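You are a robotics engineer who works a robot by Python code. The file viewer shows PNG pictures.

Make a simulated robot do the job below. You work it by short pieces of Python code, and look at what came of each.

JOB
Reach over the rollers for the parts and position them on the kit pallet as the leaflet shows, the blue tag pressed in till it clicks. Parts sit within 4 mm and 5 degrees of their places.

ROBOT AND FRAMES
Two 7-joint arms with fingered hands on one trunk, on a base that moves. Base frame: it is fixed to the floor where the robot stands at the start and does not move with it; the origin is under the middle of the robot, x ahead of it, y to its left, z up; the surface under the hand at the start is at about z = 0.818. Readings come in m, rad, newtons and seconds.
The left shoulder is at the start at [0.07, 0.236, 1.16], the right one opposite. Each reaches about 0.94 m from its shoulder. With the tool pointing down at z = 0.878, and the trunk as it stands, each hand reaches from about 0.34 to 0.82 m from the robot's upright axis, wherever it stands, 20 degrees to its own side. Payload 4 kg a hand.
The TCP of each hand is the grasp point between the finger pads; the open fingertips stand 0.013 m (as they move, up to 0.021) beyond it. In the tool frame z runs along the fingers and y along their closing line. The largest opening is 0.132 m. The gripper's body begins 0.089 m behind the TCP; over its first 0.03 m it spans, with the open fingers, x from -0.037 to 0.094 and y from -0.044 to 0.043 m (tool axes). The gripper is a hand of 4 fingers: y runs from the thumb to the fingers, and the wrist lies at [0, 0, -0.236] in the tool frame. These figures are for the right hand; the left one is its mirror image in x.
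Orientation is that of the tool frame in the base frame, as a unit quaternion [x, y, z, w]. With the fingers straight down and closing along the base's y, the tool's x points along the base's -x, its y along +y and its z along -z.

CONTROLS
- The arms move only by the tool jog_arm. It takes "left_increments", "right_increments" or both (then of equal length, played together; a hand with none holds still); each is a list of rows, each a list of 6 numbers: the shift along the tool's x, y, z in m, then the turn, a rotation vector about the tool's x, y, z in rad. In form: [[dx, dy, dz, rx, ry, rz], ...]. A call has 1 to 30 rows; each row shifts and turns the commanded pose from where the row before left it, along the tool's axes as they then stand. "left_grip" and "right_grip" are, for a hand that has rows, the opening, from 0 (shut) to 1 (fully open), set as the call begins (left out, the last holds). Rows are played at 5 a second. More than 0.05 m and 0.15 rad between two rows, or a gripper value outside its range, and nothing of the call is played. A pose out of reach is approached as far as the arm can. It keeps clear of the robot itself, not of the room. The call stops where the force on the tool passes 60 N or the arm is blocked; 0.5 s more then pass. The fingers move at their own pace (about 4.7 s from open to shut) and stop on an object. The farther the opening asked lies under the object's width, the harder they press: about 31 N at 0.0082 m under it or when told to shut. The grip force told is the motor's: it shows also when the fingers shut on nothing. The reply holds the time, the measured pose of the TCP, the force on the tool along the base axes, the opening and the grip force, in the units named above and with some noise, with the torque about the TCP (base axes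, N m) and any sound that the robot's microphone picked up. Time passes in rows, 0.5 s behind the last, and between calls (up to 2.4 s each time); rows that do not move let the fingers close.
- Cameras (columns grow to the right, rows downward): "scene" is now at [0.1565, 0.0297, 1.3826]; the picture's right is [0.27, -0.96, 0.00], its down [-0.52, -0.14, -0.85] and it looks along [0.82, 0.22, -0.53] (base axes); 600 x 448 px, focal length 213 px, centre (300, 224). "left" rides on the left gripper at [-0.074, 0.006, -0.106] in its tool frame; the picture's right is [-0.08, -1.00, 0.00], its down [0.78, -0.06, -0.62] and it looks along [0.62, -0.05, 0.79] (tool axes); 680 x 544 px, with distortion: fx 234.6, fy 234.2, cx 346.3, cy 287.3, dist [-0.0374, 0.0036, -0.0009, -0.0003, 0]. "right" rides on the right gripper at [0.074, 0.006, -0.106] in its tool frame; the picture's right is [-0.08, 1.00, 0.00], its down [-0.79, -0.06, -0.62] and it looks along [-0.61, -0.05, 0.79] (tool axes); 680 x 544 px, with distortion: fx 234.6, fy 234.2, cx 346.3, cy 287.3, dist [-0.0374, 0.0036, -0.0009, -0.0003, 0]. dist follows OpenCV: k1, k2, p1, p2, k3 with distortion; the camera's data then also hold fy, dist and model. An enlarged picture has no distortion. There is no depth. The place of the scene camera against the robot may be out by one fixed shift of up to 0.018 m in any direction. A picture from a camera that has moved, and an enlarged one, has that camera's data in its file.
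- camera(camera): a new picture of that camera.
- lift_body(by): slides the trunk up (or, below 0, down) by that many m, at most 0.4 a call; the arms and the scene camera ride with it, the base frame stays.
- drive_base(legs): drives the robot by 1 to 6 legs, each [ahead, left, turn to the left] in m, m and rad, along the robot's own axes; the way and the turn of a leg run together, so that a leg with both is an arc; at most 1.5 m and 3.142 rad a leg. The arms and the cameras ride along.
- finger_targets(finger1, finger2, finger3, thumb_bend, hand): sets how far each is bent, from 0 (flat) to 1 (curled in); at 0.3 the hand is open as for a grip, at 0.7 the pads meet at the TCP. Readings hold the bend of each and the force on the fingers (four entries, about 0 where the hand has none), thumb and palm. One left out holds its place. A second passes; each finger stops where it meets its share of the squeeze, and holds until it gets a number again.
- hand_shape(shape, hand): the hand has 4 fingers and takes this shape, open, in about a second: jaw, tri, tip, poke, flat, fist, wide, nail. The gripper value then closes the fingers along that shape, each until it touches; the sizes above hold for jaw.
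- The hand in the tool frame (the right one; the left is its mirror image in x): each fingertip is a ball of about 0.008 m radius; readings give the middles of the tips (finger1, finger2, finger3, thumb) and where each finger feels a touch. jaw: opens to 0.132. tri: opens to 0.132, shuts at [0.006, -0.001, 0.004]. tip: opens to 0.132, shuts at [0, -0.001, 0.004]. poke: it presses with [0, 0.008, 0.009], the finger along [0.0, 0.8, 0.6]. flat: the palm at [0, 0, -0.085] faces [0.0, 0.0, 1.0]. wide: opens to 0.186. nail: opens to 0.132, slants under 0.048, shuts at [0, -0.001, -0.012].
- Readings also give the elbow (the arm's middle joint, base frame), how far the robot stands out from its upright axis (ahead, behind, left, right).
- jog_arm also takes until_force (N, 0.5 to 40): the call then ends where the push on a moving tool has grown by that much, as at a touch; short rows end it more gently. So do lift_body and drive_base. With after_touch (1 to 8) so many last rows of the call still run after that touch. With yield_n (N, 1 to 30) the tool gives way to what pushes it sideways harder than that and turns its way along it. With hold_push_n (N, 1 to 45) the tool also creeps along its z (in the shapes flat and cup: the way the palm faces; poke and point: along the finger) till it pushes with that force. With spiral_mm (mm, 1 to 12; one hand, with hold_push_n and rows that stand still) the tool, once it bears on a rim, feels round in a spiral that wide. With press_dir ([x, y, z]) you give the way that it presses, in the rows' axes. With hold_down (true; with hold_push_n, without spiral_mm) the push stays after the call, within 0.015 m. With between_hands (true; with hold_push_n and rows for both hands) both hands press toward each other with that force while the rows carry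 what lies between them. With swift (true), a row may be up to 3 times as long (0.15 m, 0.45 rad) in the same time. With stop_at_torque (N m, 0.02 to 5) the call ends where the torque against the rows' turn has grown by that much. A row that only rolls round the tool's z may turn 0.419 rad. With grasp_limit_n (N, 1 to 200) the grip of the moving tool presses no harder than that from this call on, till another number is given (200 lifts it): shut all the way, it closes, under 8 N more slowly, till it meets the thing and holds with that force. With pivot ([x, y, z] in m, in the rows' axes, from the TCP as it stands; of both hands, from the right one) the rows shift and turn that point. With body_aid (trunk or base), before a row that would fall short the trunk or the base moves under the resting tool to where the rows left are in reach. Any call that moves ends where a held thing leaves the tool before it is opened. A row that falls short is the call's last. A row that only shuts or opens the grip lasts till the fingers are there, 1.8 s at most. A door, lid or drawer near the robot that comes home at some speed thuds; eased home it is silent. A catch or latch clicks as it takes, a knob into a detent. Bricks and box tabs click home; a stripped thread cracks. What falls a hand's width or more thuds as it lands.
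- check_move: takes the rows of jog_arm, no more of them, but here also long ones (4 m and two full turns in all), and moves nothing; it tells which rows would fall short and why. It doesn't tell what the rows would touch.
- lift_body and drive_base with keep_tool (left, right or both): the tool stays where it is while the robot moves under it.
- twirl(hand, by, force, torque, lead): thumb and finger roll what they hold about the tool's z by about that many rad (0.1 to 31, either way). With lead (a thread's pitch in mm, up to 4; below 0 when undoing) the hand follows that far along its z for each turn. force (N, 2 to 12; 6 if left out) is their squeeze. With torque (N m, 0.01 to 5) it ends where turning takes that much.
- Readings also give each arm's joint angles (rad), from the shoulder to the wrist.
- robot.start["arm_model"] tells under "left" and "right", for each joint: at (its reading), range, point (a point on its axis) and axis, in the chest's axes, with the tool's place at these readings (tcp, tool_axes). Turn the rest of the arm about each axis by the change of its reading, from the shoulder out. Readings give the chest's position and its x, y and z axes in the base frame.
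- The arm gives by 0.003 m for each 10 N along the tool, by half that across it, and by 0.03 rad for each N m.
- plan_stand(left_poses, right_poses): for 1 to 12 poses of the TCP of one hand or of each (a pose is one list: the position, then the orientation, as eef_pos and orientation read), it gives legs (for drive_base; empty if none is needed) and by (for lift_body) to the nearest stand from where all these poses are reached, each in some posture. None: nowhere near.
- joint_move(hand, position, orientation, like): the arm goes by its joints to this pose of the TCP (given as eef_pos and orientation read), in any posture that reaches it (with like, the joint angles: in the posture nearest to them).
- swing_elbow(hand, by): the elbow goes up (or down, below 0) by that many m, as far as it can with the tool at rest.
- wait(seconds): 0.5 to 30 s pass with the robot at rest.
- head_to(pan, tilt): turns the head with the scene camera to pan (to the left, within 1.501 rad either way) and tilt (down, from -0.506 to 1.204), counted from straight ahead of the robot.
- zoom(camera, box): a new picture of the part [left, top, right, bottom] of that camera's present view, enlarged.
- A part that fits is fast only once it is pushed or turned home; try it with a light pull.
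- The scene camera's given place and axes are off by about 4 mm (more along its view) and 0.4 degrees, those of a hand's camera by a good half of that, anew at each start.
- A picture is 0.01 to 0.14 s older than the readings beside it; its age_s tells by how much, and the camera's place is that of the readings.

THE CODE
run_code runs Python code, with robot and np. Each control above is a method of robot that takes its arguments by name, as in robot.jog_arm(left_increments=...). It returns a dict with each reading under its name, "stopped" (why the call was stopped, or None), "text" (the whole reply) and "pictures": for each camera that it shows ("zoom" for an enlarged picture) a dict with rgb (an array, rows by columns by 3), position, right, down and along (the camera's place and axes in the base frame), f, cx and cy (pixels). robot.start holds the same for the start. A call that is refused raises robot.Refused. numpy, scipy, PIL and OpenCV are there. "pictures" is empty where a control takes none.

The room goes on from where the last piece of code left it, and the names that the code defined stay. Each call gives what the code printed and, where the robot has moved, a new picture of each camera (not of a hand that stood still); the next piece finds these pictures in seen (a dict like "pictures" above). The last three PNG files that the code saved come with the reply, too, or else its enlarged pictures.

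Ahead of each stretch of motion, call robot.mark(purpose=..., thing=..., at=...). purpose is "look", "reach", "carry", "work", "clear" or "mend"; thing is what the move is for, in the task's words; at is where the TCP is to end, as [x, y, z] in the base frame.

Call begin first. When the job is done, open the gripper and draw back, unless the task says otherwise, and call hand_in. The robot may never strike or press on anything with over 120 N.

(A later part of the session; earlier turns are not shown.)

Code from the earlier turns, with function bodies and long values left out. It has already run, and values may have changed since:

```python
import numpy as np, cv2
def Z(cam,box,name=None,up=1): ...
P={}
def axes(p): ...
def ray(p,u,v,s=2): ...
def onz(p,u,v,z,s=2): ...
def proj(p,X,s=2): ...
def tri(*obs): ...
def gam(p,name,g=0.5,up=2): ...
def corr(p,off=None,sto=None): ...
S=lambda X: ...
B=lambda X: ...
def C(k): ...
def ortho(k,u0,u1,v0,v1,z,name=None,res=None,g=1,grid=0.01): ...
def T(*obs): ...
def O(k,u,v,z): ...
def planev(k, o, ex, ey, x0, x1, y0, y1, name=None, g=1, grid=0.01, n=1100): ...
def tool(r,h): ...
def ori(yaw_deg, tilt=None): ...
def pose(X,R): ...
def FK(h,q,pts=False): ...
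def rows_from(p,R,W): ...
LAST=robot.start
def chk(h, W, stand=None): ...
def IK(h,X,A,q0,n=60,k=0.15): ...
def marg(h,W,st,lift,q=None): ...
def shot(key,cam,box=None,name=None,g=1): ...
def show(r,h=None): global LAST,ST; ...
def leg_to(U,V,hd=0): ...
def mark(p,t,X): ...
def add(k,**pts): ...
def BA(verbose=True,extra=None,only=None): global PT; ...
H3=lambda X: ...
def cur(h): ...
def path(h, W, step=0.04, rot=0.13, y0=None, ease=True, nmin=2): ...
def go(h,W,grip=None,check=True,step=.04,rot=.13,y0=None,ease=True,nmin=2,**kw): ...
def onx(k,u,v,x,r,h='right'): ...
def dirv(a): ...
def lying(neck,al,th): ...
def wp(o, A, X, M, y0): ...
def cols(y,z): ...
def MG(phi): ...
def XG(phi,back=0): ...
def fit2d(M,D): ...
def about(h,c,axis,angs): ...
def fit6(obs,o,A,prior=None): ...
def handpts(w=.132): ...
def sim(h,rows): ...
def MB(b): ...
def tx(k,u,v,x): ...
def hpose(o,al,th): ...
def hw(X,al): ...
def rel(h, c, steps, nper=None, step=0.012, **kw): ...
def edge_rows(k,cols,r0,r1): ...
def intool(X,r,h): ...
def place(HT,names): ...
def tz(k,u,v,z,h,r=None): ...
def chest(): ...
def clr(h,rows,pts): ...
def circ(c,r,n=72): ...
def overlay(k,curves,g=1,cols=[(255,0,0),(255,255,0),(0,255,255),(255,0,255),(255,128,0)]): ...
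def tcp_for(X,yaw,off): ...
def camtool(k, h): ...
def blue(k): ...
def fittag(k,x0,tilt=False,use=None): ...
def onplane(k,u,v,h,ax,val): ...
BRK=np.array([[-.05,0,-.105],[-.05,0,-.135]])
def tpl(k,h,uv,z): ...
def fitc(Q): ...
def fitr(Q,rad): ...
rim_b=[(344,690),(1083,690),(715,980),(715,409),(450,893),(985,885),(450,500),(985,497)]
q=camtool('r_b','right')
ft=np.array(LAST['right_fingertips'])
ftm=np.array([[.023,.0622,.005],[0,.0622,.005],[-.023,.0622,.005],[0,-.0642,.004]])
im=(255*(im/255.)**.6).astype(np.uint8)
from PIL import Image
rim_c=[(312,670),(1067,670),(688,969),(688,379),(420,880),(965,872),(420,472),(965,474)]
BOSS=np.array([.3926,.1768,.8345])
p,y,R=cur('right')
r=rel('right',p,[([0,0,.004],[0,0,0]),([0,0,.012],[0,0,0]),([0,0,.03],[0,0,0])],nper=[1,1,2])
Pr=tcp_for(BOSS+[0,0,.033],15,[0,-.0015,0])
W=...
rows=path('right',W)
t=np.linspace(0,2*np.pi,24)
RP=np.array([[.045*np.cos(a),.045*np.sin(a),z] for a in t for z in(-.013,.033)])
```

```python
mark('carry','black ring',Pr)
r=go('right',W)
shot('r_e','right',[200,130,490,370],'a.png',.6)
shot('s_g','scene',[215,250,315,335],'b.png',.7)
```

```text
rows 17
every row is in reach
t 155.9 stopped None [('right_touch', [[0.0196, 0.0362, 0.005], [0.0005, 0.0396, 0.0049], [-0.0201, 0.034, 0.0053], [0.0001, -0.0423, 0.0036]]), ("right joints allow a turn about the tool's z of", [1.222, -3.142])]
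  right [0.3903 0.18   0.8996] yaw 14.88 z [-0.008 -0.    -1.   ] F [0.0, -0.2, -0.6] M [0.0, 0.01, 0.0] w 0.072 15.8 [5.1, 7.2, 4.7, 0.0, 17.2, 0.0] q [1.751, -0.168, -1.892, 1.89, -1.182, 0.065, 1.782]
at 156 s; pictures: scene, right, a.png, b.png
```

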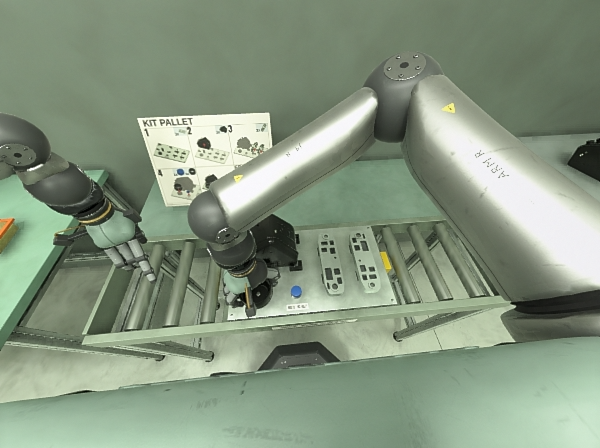

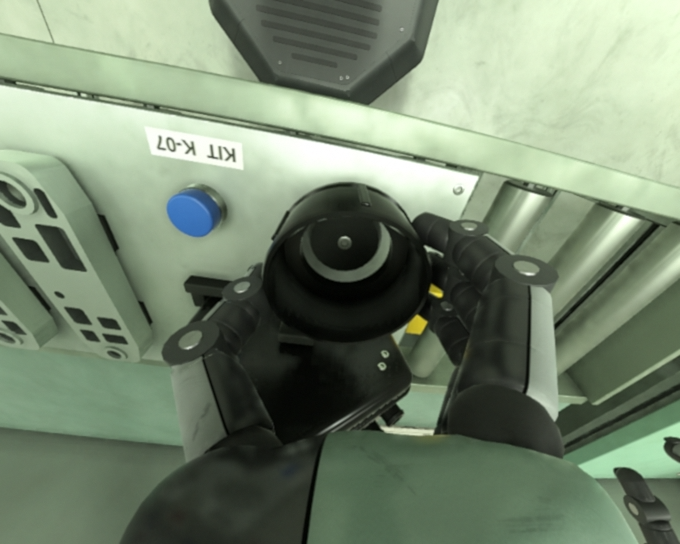

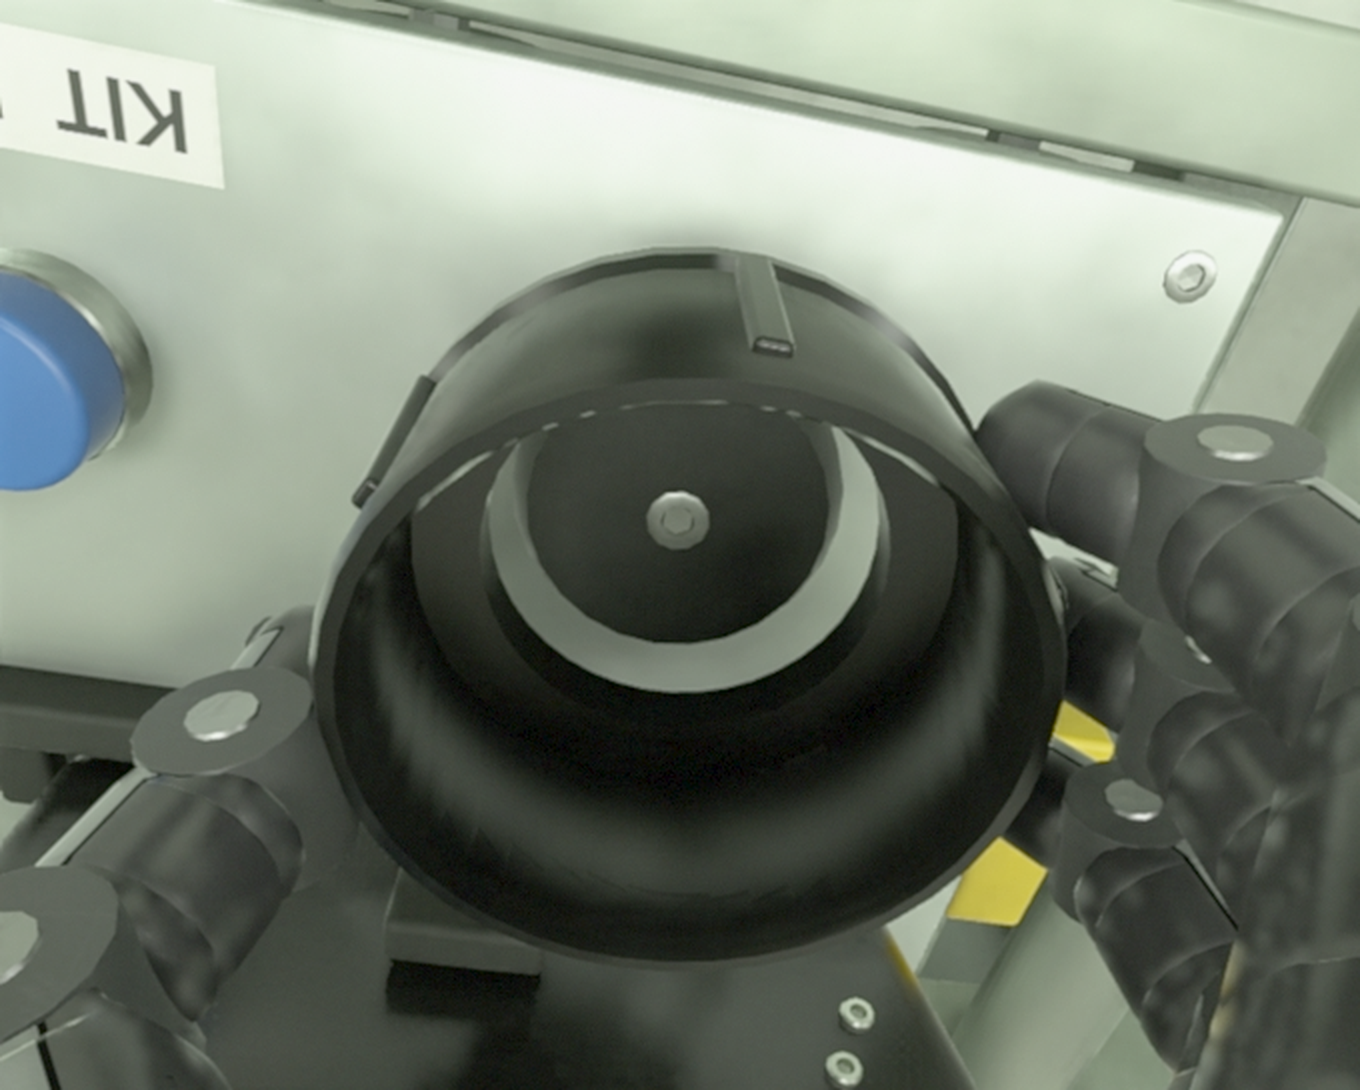

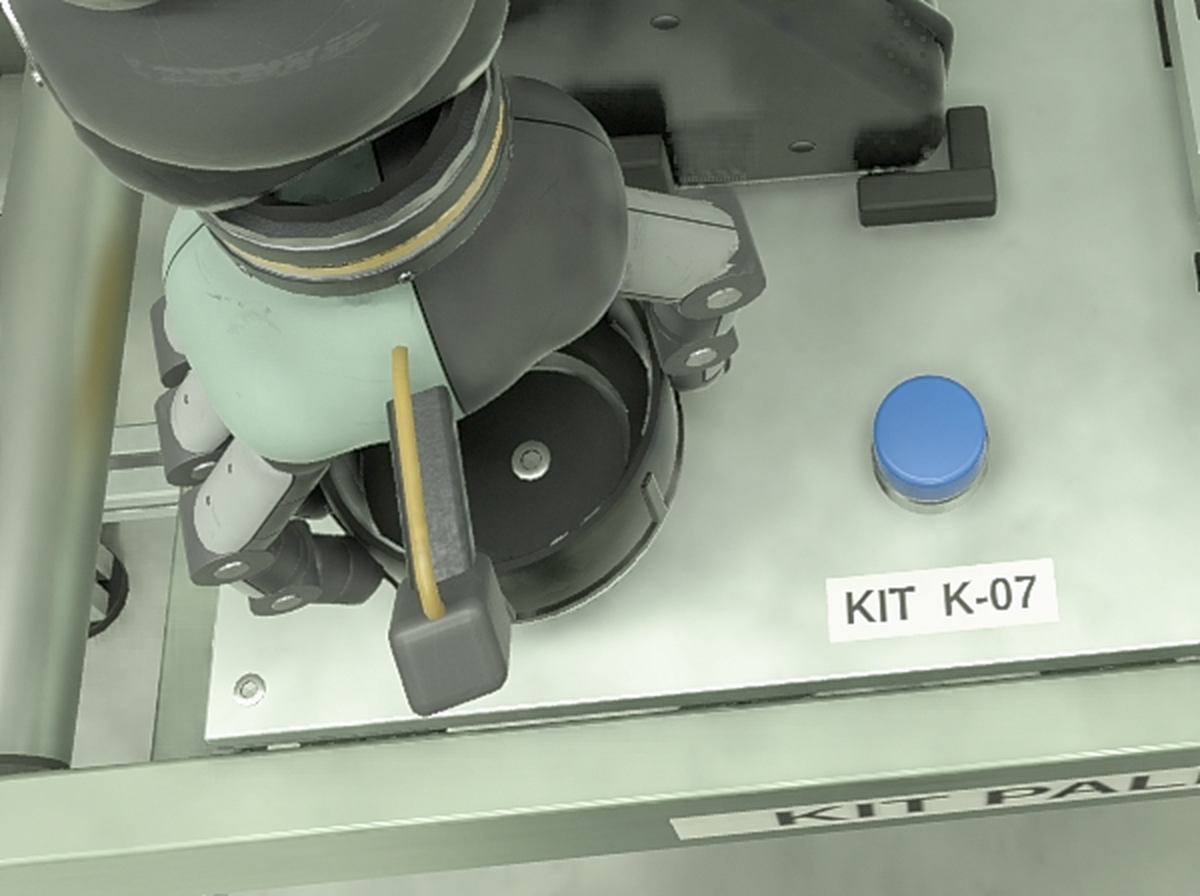

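```python
p,y,R=cur('right')
hb=[(490,530),(879,530),(685,692),(545,632),(825,632),(505,465),(864,465)]
for z in(.032,.033,.034): print('hole',z,fitc([tpl('r_e','right',u,z) for u in hb]))
bt=[(528,520),(828,520),(680,644),(570,605),(790,603)]
for z in(.0446,.0456,.0466): print('boss',z,fitc([tpl('r_e','right',u,z) for u in bt]),tpl('r_e','right',(678,521),z-.001))
print(intool(np.r_[BOSS[:2],.854],LAST,'right'))
print(T(('r_e',678,521),('s_g',531,459)))
# rib direction relative to pallet edge
c=np.array([-.0009,-.001])
def ribang(uv):
    o,d=ray(camtool('r_e','right'),*uv); ts=np.linspace(.05,.2,3000); X=o+np.outer(ts,d/np.linalg.norm(d)); rr=np.linalg.norm(X[:,:2]-c,axis=1); i=np.argmax(rr<.0428); return X[i],np.degrees(np.arctan2(*(X[i,:2]-c)[::-1]))
print(ribang((773,346)))
e=tpl('r_e','right',(1283,212),.065)-tpl('r_e','right',(300,12),.065); print(np.degrees(np.arctan2(e[1],e[0]))-90)
```

```text
hole 0.032 (array([ 0.0004, -0.0015,  0.0283]), np.float64(0.00043132464975526236))
hole 0.033 (array([-0.0002, -0.0015,  0.0285]), np.float64(0.00043445379995452494))
hole 0.034 (array([-0.0007, -0.0016,  0.0287]), np.float64(0.0004375829501537883))
boss 0.0446 (array([-0.0033, -0.0028,  0.0241]), np.float64(0.00020927214365826986)) [-0.0028 -0.0028  0.0436]
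boss 0.0456 (array([-0.0038, -0.0029,  0.0243]), np.float64(0.00021066320317652965)) [-0.0033 -0.0029  0.0446]
boss 0.0466 (array([-0.0043, -0.0029,  0.0245]), np.float64(0.00021205426269479277)) [-0.0038 -0.0029  0.0456]
[-0.0017 -0.0038  0.0456]
(array([0.3929, 0.1765, 0.8542]), array([0.1049, 0.1049]))
(array([ 0.0404,  0.0101, -0.0056]), np.float64(15.04280960758625))
14.303276278253279
at 156 s; pictures: none, as the robot has not moved
```

```python
c=p+[0,0,-.033]
d=np.array([.003,0,0])
r=rel('right',c,[(d+[0,0,-.007],[0,-.4,0]),(d+[0,0,-.019],[0,-.4,0])],nper=[2,3],until_force=4)
shot('r_f','right',[200,130,490,370],'a.png',.6)
```

```text
t 157.3 stopped None [('right_touch', [[0.0198, 0.0363, 0.0055], [0.0001, 0.0403, 0.0048], [-0.0199, 0.0336, 0.0053], [-0.0001, -0.0439, 0.0032]]), ("right joints allow a turn about the tool's z of", [1.222, -2.967])]
  right [0.3933 0.178  0.8807] yaw 14.77 z [ 0.002 -0.002 -1.   ] F [0.2, 0.2, -0.2] M [0.0, -0.02, -0.02] w 0.072 15.8 [5.1, 7.2, 4.6, 0.0, 17.1, 0.0] q [1.717, -0.176, -1.93, 1.864, -1.164, 0.028, 1.763]
at 157 s; pictures: scene, right, a.png
```

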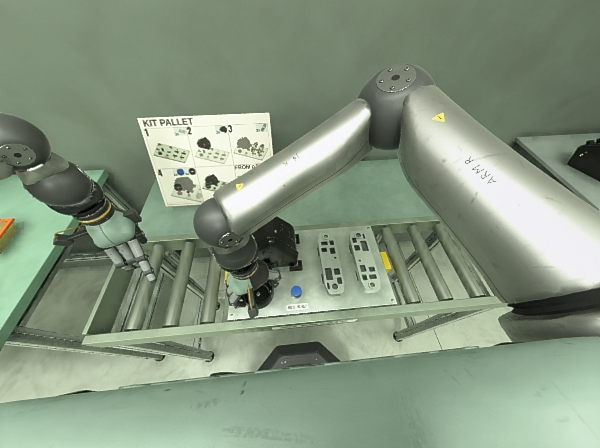

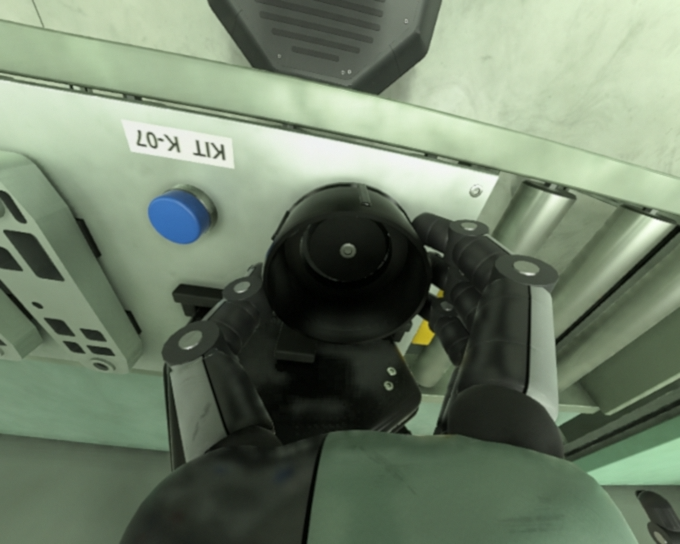

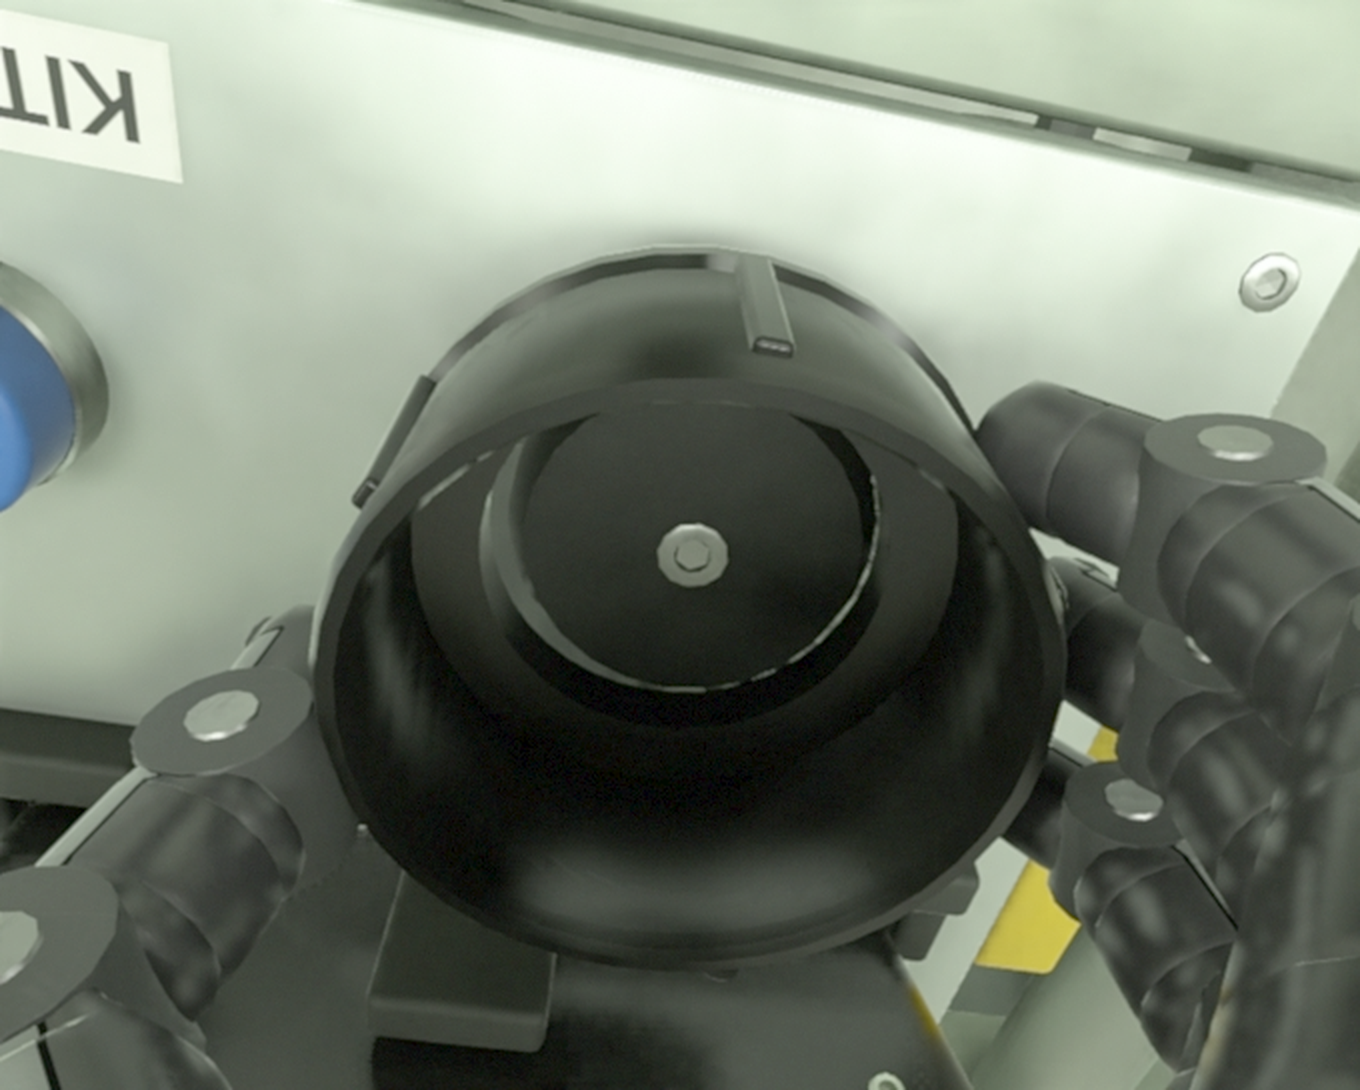

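```python
p,y,R=cur('right')
b=tpl('r_f','right',(692,555),p[2]-.8548); print(b)
off=b[:2]-[-.0006,-.0014]; print(off); assert np.linalg.norm(off)<.003
d=S(R.apply(np.r_[off,0])); d[2]=0
r=rel('right',p,[(d+[0,0,-.004],[0,0,0]),(d+[0,0,-.010],[0,0,0]),(d+[0,0,-.017],[0,0,0])],nper=[1,2,5],until_force=5)
shot('r_g','right',[200,130,490,370],'a.png',.6)
shot('s_h','scene',[225,260,305,330],'b.png',.7)
```

```text
[ 0.0008 -0.0004  0.0259]
[0.0014 0.001 ]
t 159.7 stopped stopped in row 8 (right hand): the force on the tool changed by as much as was asked; the commanded pose now lies on the row's line, as far along as the tool got [('right_touch', [[0.0192, 0.0359, 0.0045], [0.0, 0.0399, 0.0056], [-0.0197, 0.0343, 0.0055], [0.0003, -0.044, 0.0033]]), ("right joints allow a turn about the tool's z of", [1.222, -2.793]), ('stopped in row 8 (right hand)', "the force on the tool changed by as much as was asked; the commanded pose now lies on the row's line, as far along as the tool got")]
  right [0.3941 0.1794 0.8662] yaw 14.88 z [ 0.  0. -1.] F [0.4, -0.1, 1.9] M [0.05, 0.05, 0.02] w 0.072 15.6 [5.4, 7.6, 5.0, 0.0, 17.9, 0.0] q [1.689, -0.185, -1.953, 1.848, -1.15, 0.002, 1.752]
at 160 s; pictures: scene, right, a.png, b.png
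```

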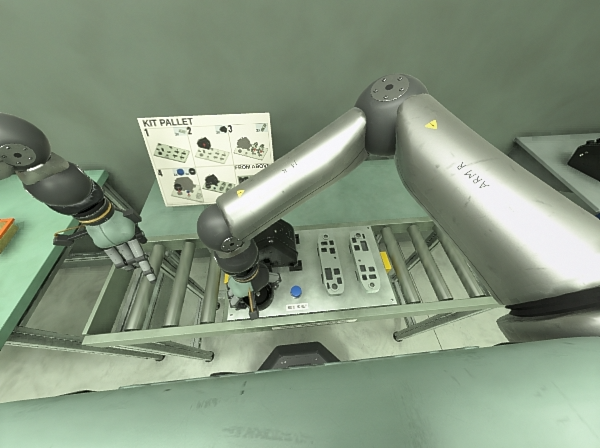

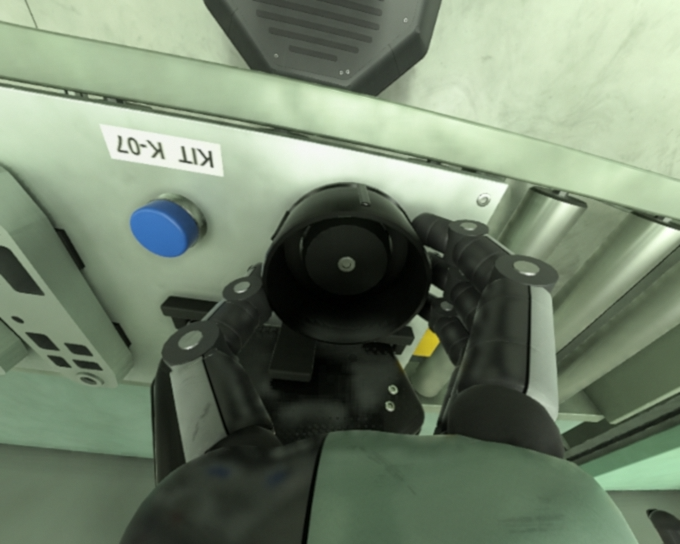

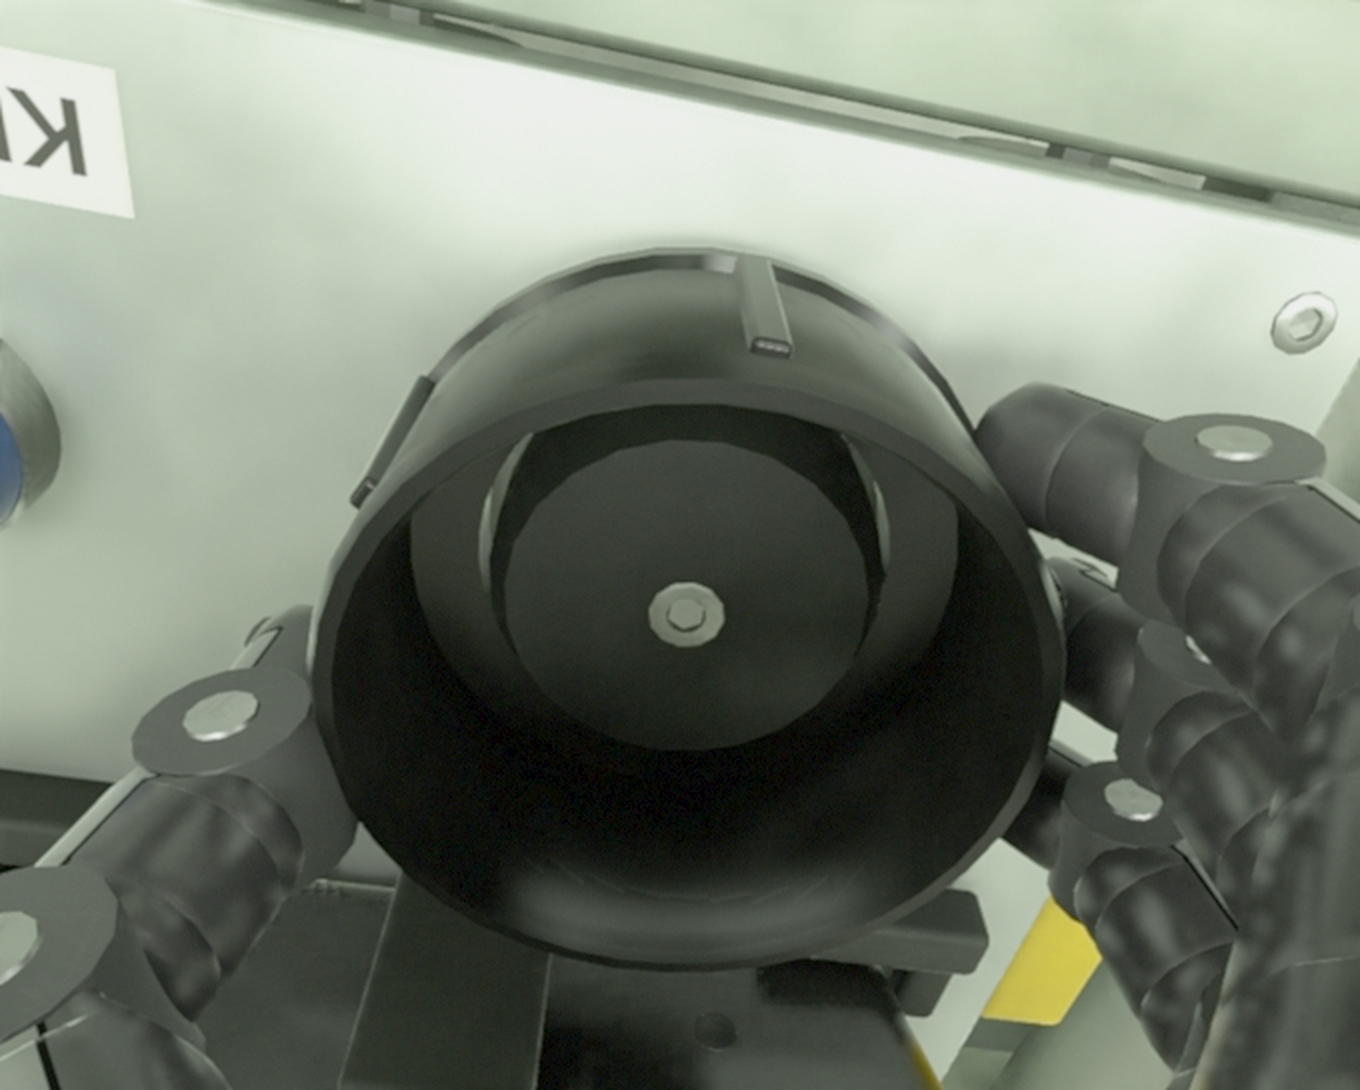

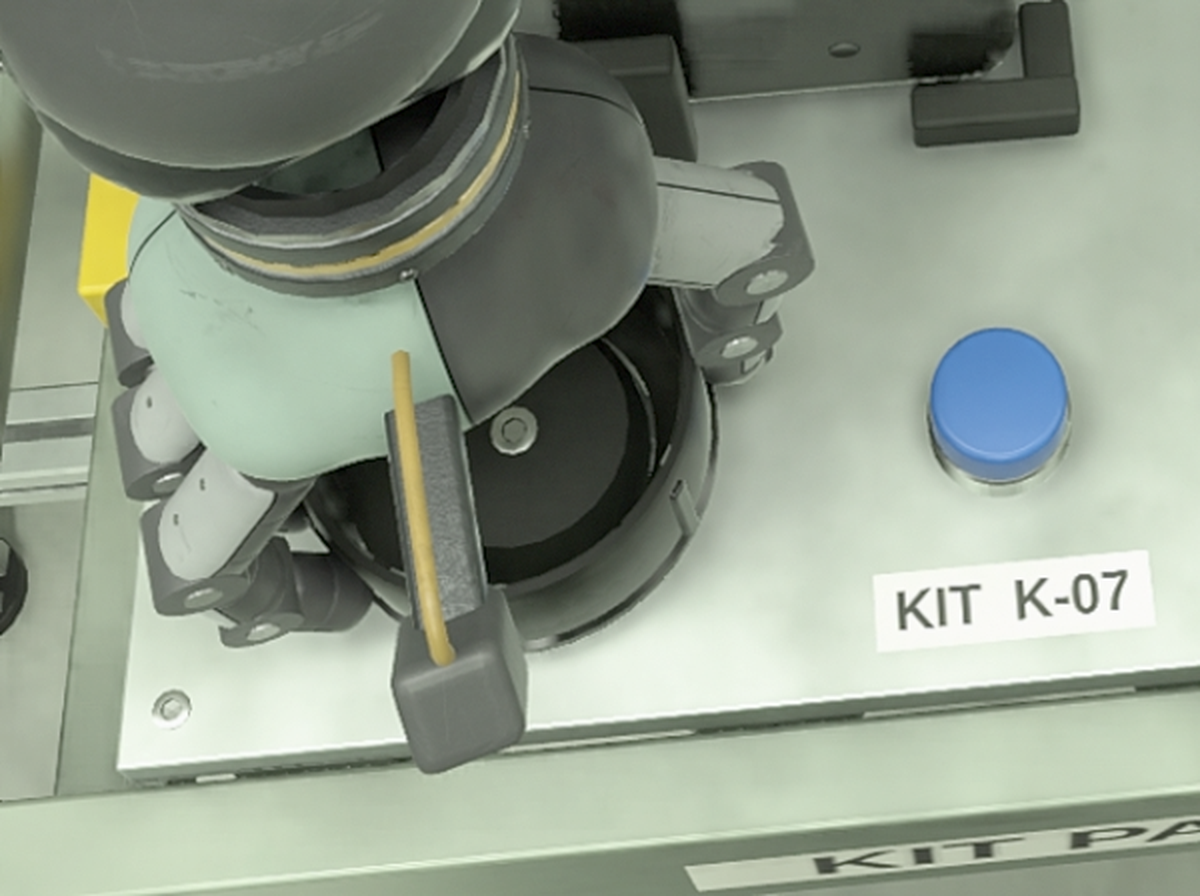

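```python
p,y,R=cur('right')
PARKR=np.array([.45,-.29,.97])
W=[(p+[-.001,0,.035],15),(p+[-.004,-.02,.058],15),([.392,.06,.935],15),([.41,-.12,.945],15),(PARKR,15)]
rows=path('right',W)
print(clr('right',rows,np.r_[handpts(.104),BRK,[[-.03,.03,-.1],[-.03,-.03,-.1]]])-.012)
print(np.array([S(p) for p,R in sim('right',rows)])[:5])
t=robot.check_move(right_increments=rows)['text'].split('\n')[0]; print(t)
assert 'would fall short' not in t
mark('clear','black ring',PARKR)
r=robot.jog_arm(right_increments=[[0]*6]*4,right_grip=.104/.132); show(r,'right')
if r['right_gripper_width']>.095 and max(r['right_finger forces'])<.6:
    r=go('right',W)
shot('s_i','scene',[215,205,405,335],'a.png',.7)
```

```text
[0.0233 0.0298 0.0313 0.0254 0.045  0.0569 0.0537 0.0703 0.1033 0.1365 0.1697 0.2028 0.2357 0.2619 0.2766]
[[0.3938 0.1794 0.8837]
 [0.3917 0.1739 0.9133]
 [0.3902 0.1393 0.9284]
 [0.3909 0.1007 0.9323]
 [0.3919 0.0619 0.9349]]
every row is in reach
t 162.1 stopped None [('left_mean force', [0.28, -0.03, 0.08]), ('right_mean force', [-0.03, 0.27, 0.51]), ("right joints allow a turn about the tool's z of", [1.222, -2.793])]
  right [0.3932 0.1791 0.8656] yaw 14.88 z [ 0.002 -0.002 -1.   ] F [-0.4, -0.4, 0.4] M [-0.01, -0.02, -0.01] w 0.1035 0.1 [0.0, 0.0, 0.0, 0.0, 0.0, 0.0] q [1.689, -0.185, -1.955, 1.847, -1.152, 0.002, 1.752]
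rows 15
every row is in reach
t 166.0 stopped None [("right joints allow a turn about the tool's z of", [2.269, -3.665])]
  right [ 0.4516 -0.2924  0.9702] yaw 15.02 z [-0.     0.002 -1.   ] F [-0.1, 0.0, 0.9] M [-0.02, -0.01, -0.02] w 0.1035 0.0 [0.0, 0.0, 0.0, 0.1, 0.1, 0.0] q [2.079, 1.302, -2.094, 2.244, -1.463, 0.082, 0.653]
at 166 s; pictures: scene, right, a.png
```

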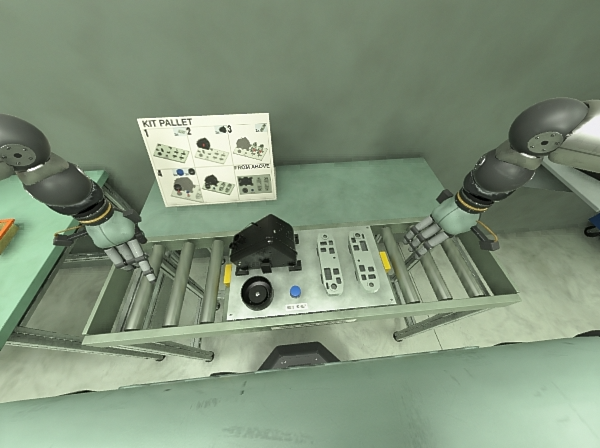

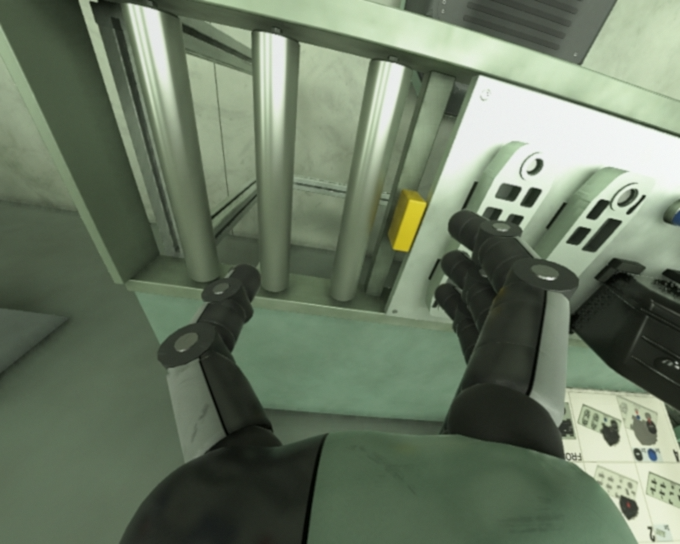

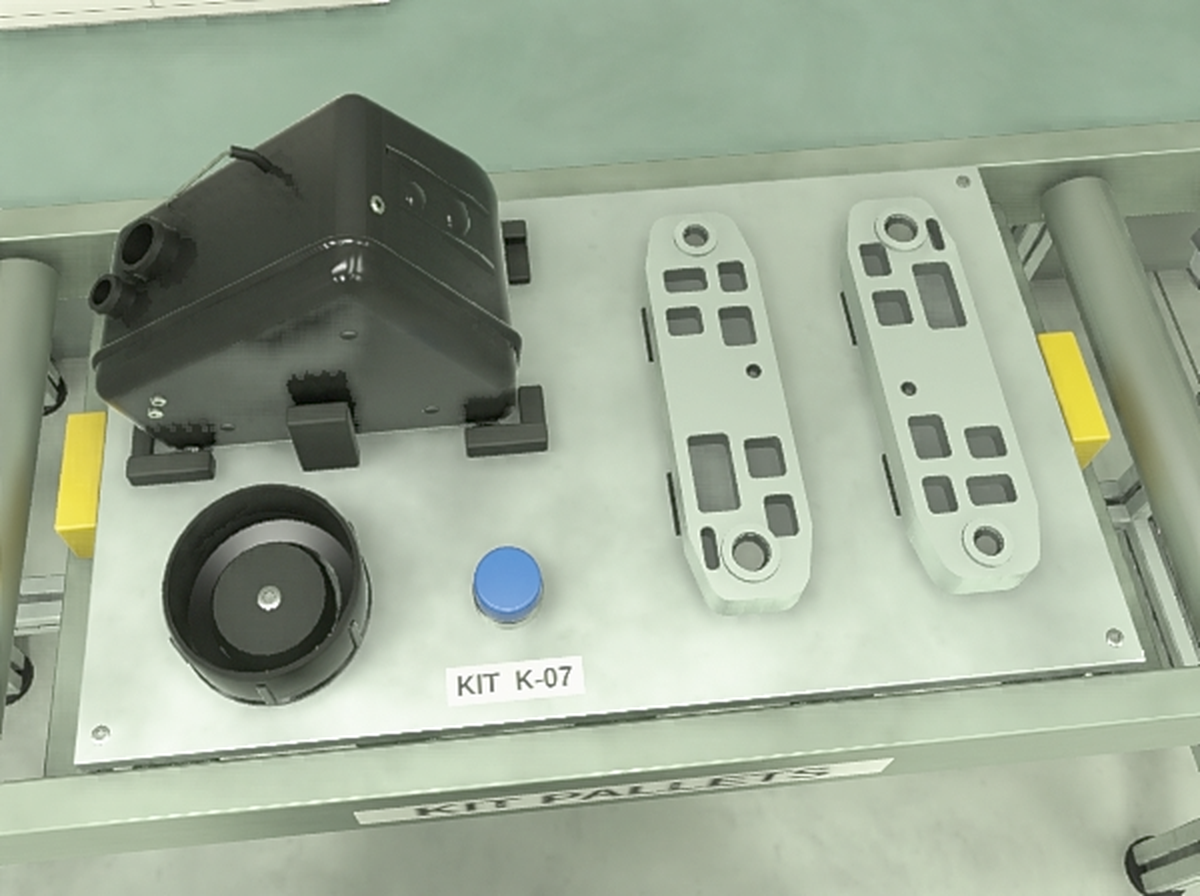

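```python
shot('s_j','scene',[198,160,280,205],'a.png',.7)
shot('s_k','scene',[236,268,310,318],'b.png',.6)
shot('s_l','scene',[222,208,312,280],'c.png',.6)
```

```text
at 166 s; pictures: a.png, b.png, c.png
```

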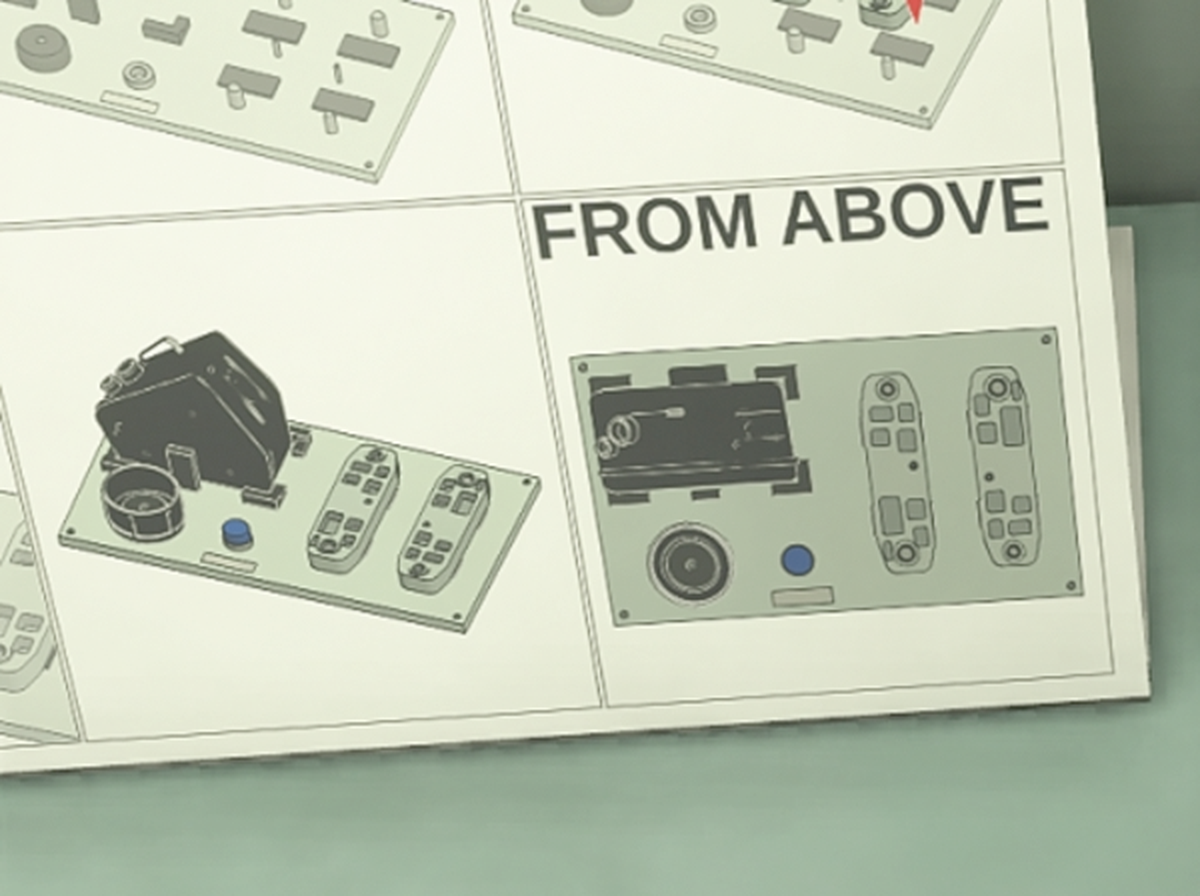

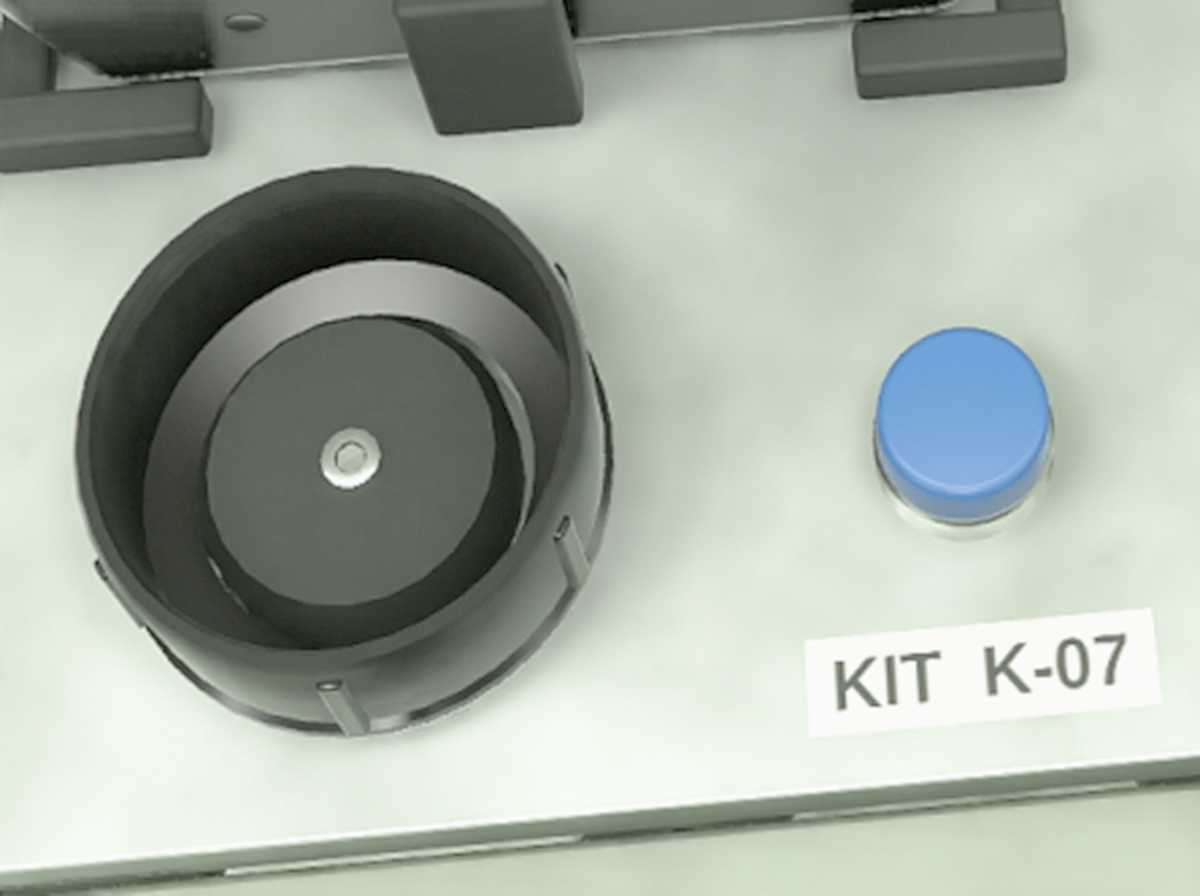

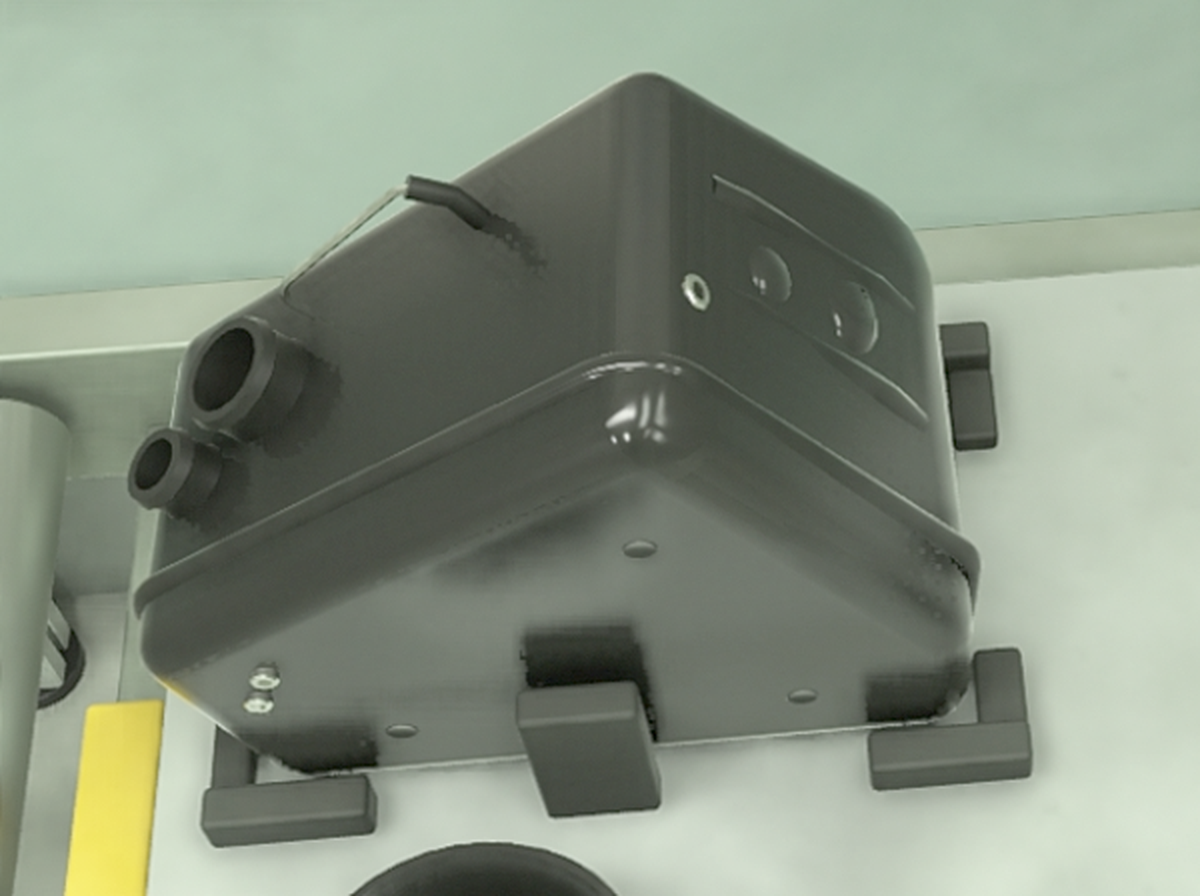

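```python
rk=[(76,450),(355,167),(582,395),(300,668),(155,270),(510,220),(500,575),(135,598)]
print('ring',fitc([O('s_k',*u,.8803) for u in rk]),'boss',O('s_k',351,457,.8548),'tag',O('s_k',963,411,.856))
mark('clear','kit pallet',cur('left')[0])
r=robot.jog_arm(left_increments=[[0]*6]*2,right_increments=[[0]*6]*2,left_grip=1,right_grip=1); show(r)
```

```text
ring (array([0.3929, 0.1761, 0.0412]), np.float64(0.0005475716586136864)) boss [0.3927 0.177  0.8548] tag [0.3905 0.0721 0.856 ]
t 168.6 stopped None [('left_mean force', [-0.19, -0.01, -0.13]), ('right_mean force', [-0.09, 0.03, 0.08]), ("left joints allow a turn about the tool's z of", [2.618, -3.316]), ("right joints allow a turn about the tool's z of", [2.269, -3.665])]
  left [0.4972 0.4577 0.9603] yaw 110.20 z [-0.0016  0.0042 -1.    ] F [-0.3, -1.0, -0.6] M [-0.02, -0.04, -0.01] w 0.1317 0.1 [0.1, 0.0, 0.0, 0.0, 0.0, 0.1] q [2.012, 1.215, -2.089, 2.051, -1.415, 0.082, -0.415]
  right [ 0.4516 -0.2924  0.9702] yaw 15.00 z [-0.     0.002 -1.   ] F [-0.2, 0.1, -0.5] M [0.0, 0.0, 0.0] w 0.1321 0.1 [0.0, 0.1, 0.0, 0.0, 0.1, 0.1] q [2.079, 1.302, -2.094, 2.244, -1.463, 0.082, 0.653]
at 169 s; pictures: scene, right, left
```

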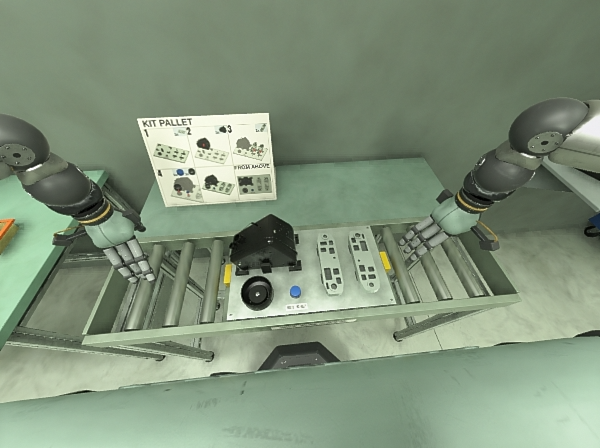

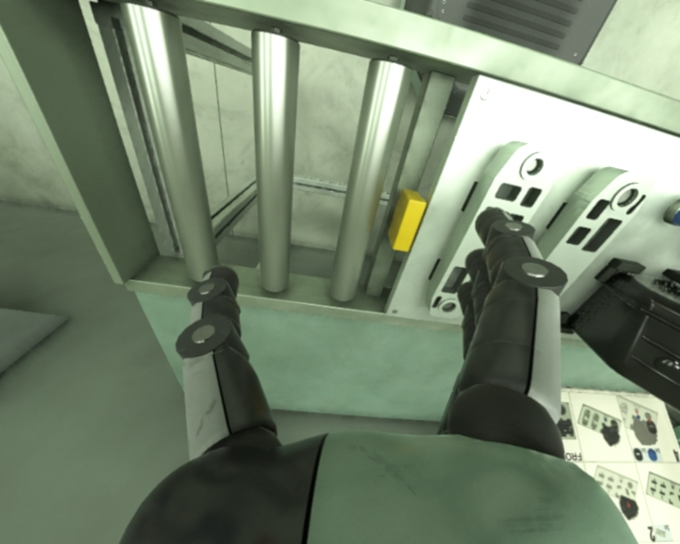

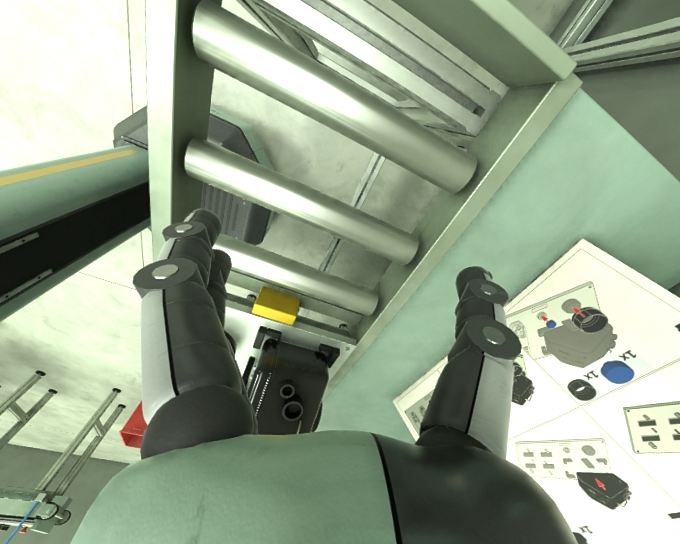

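Request:
hand_in()

```text
Handed in.
```

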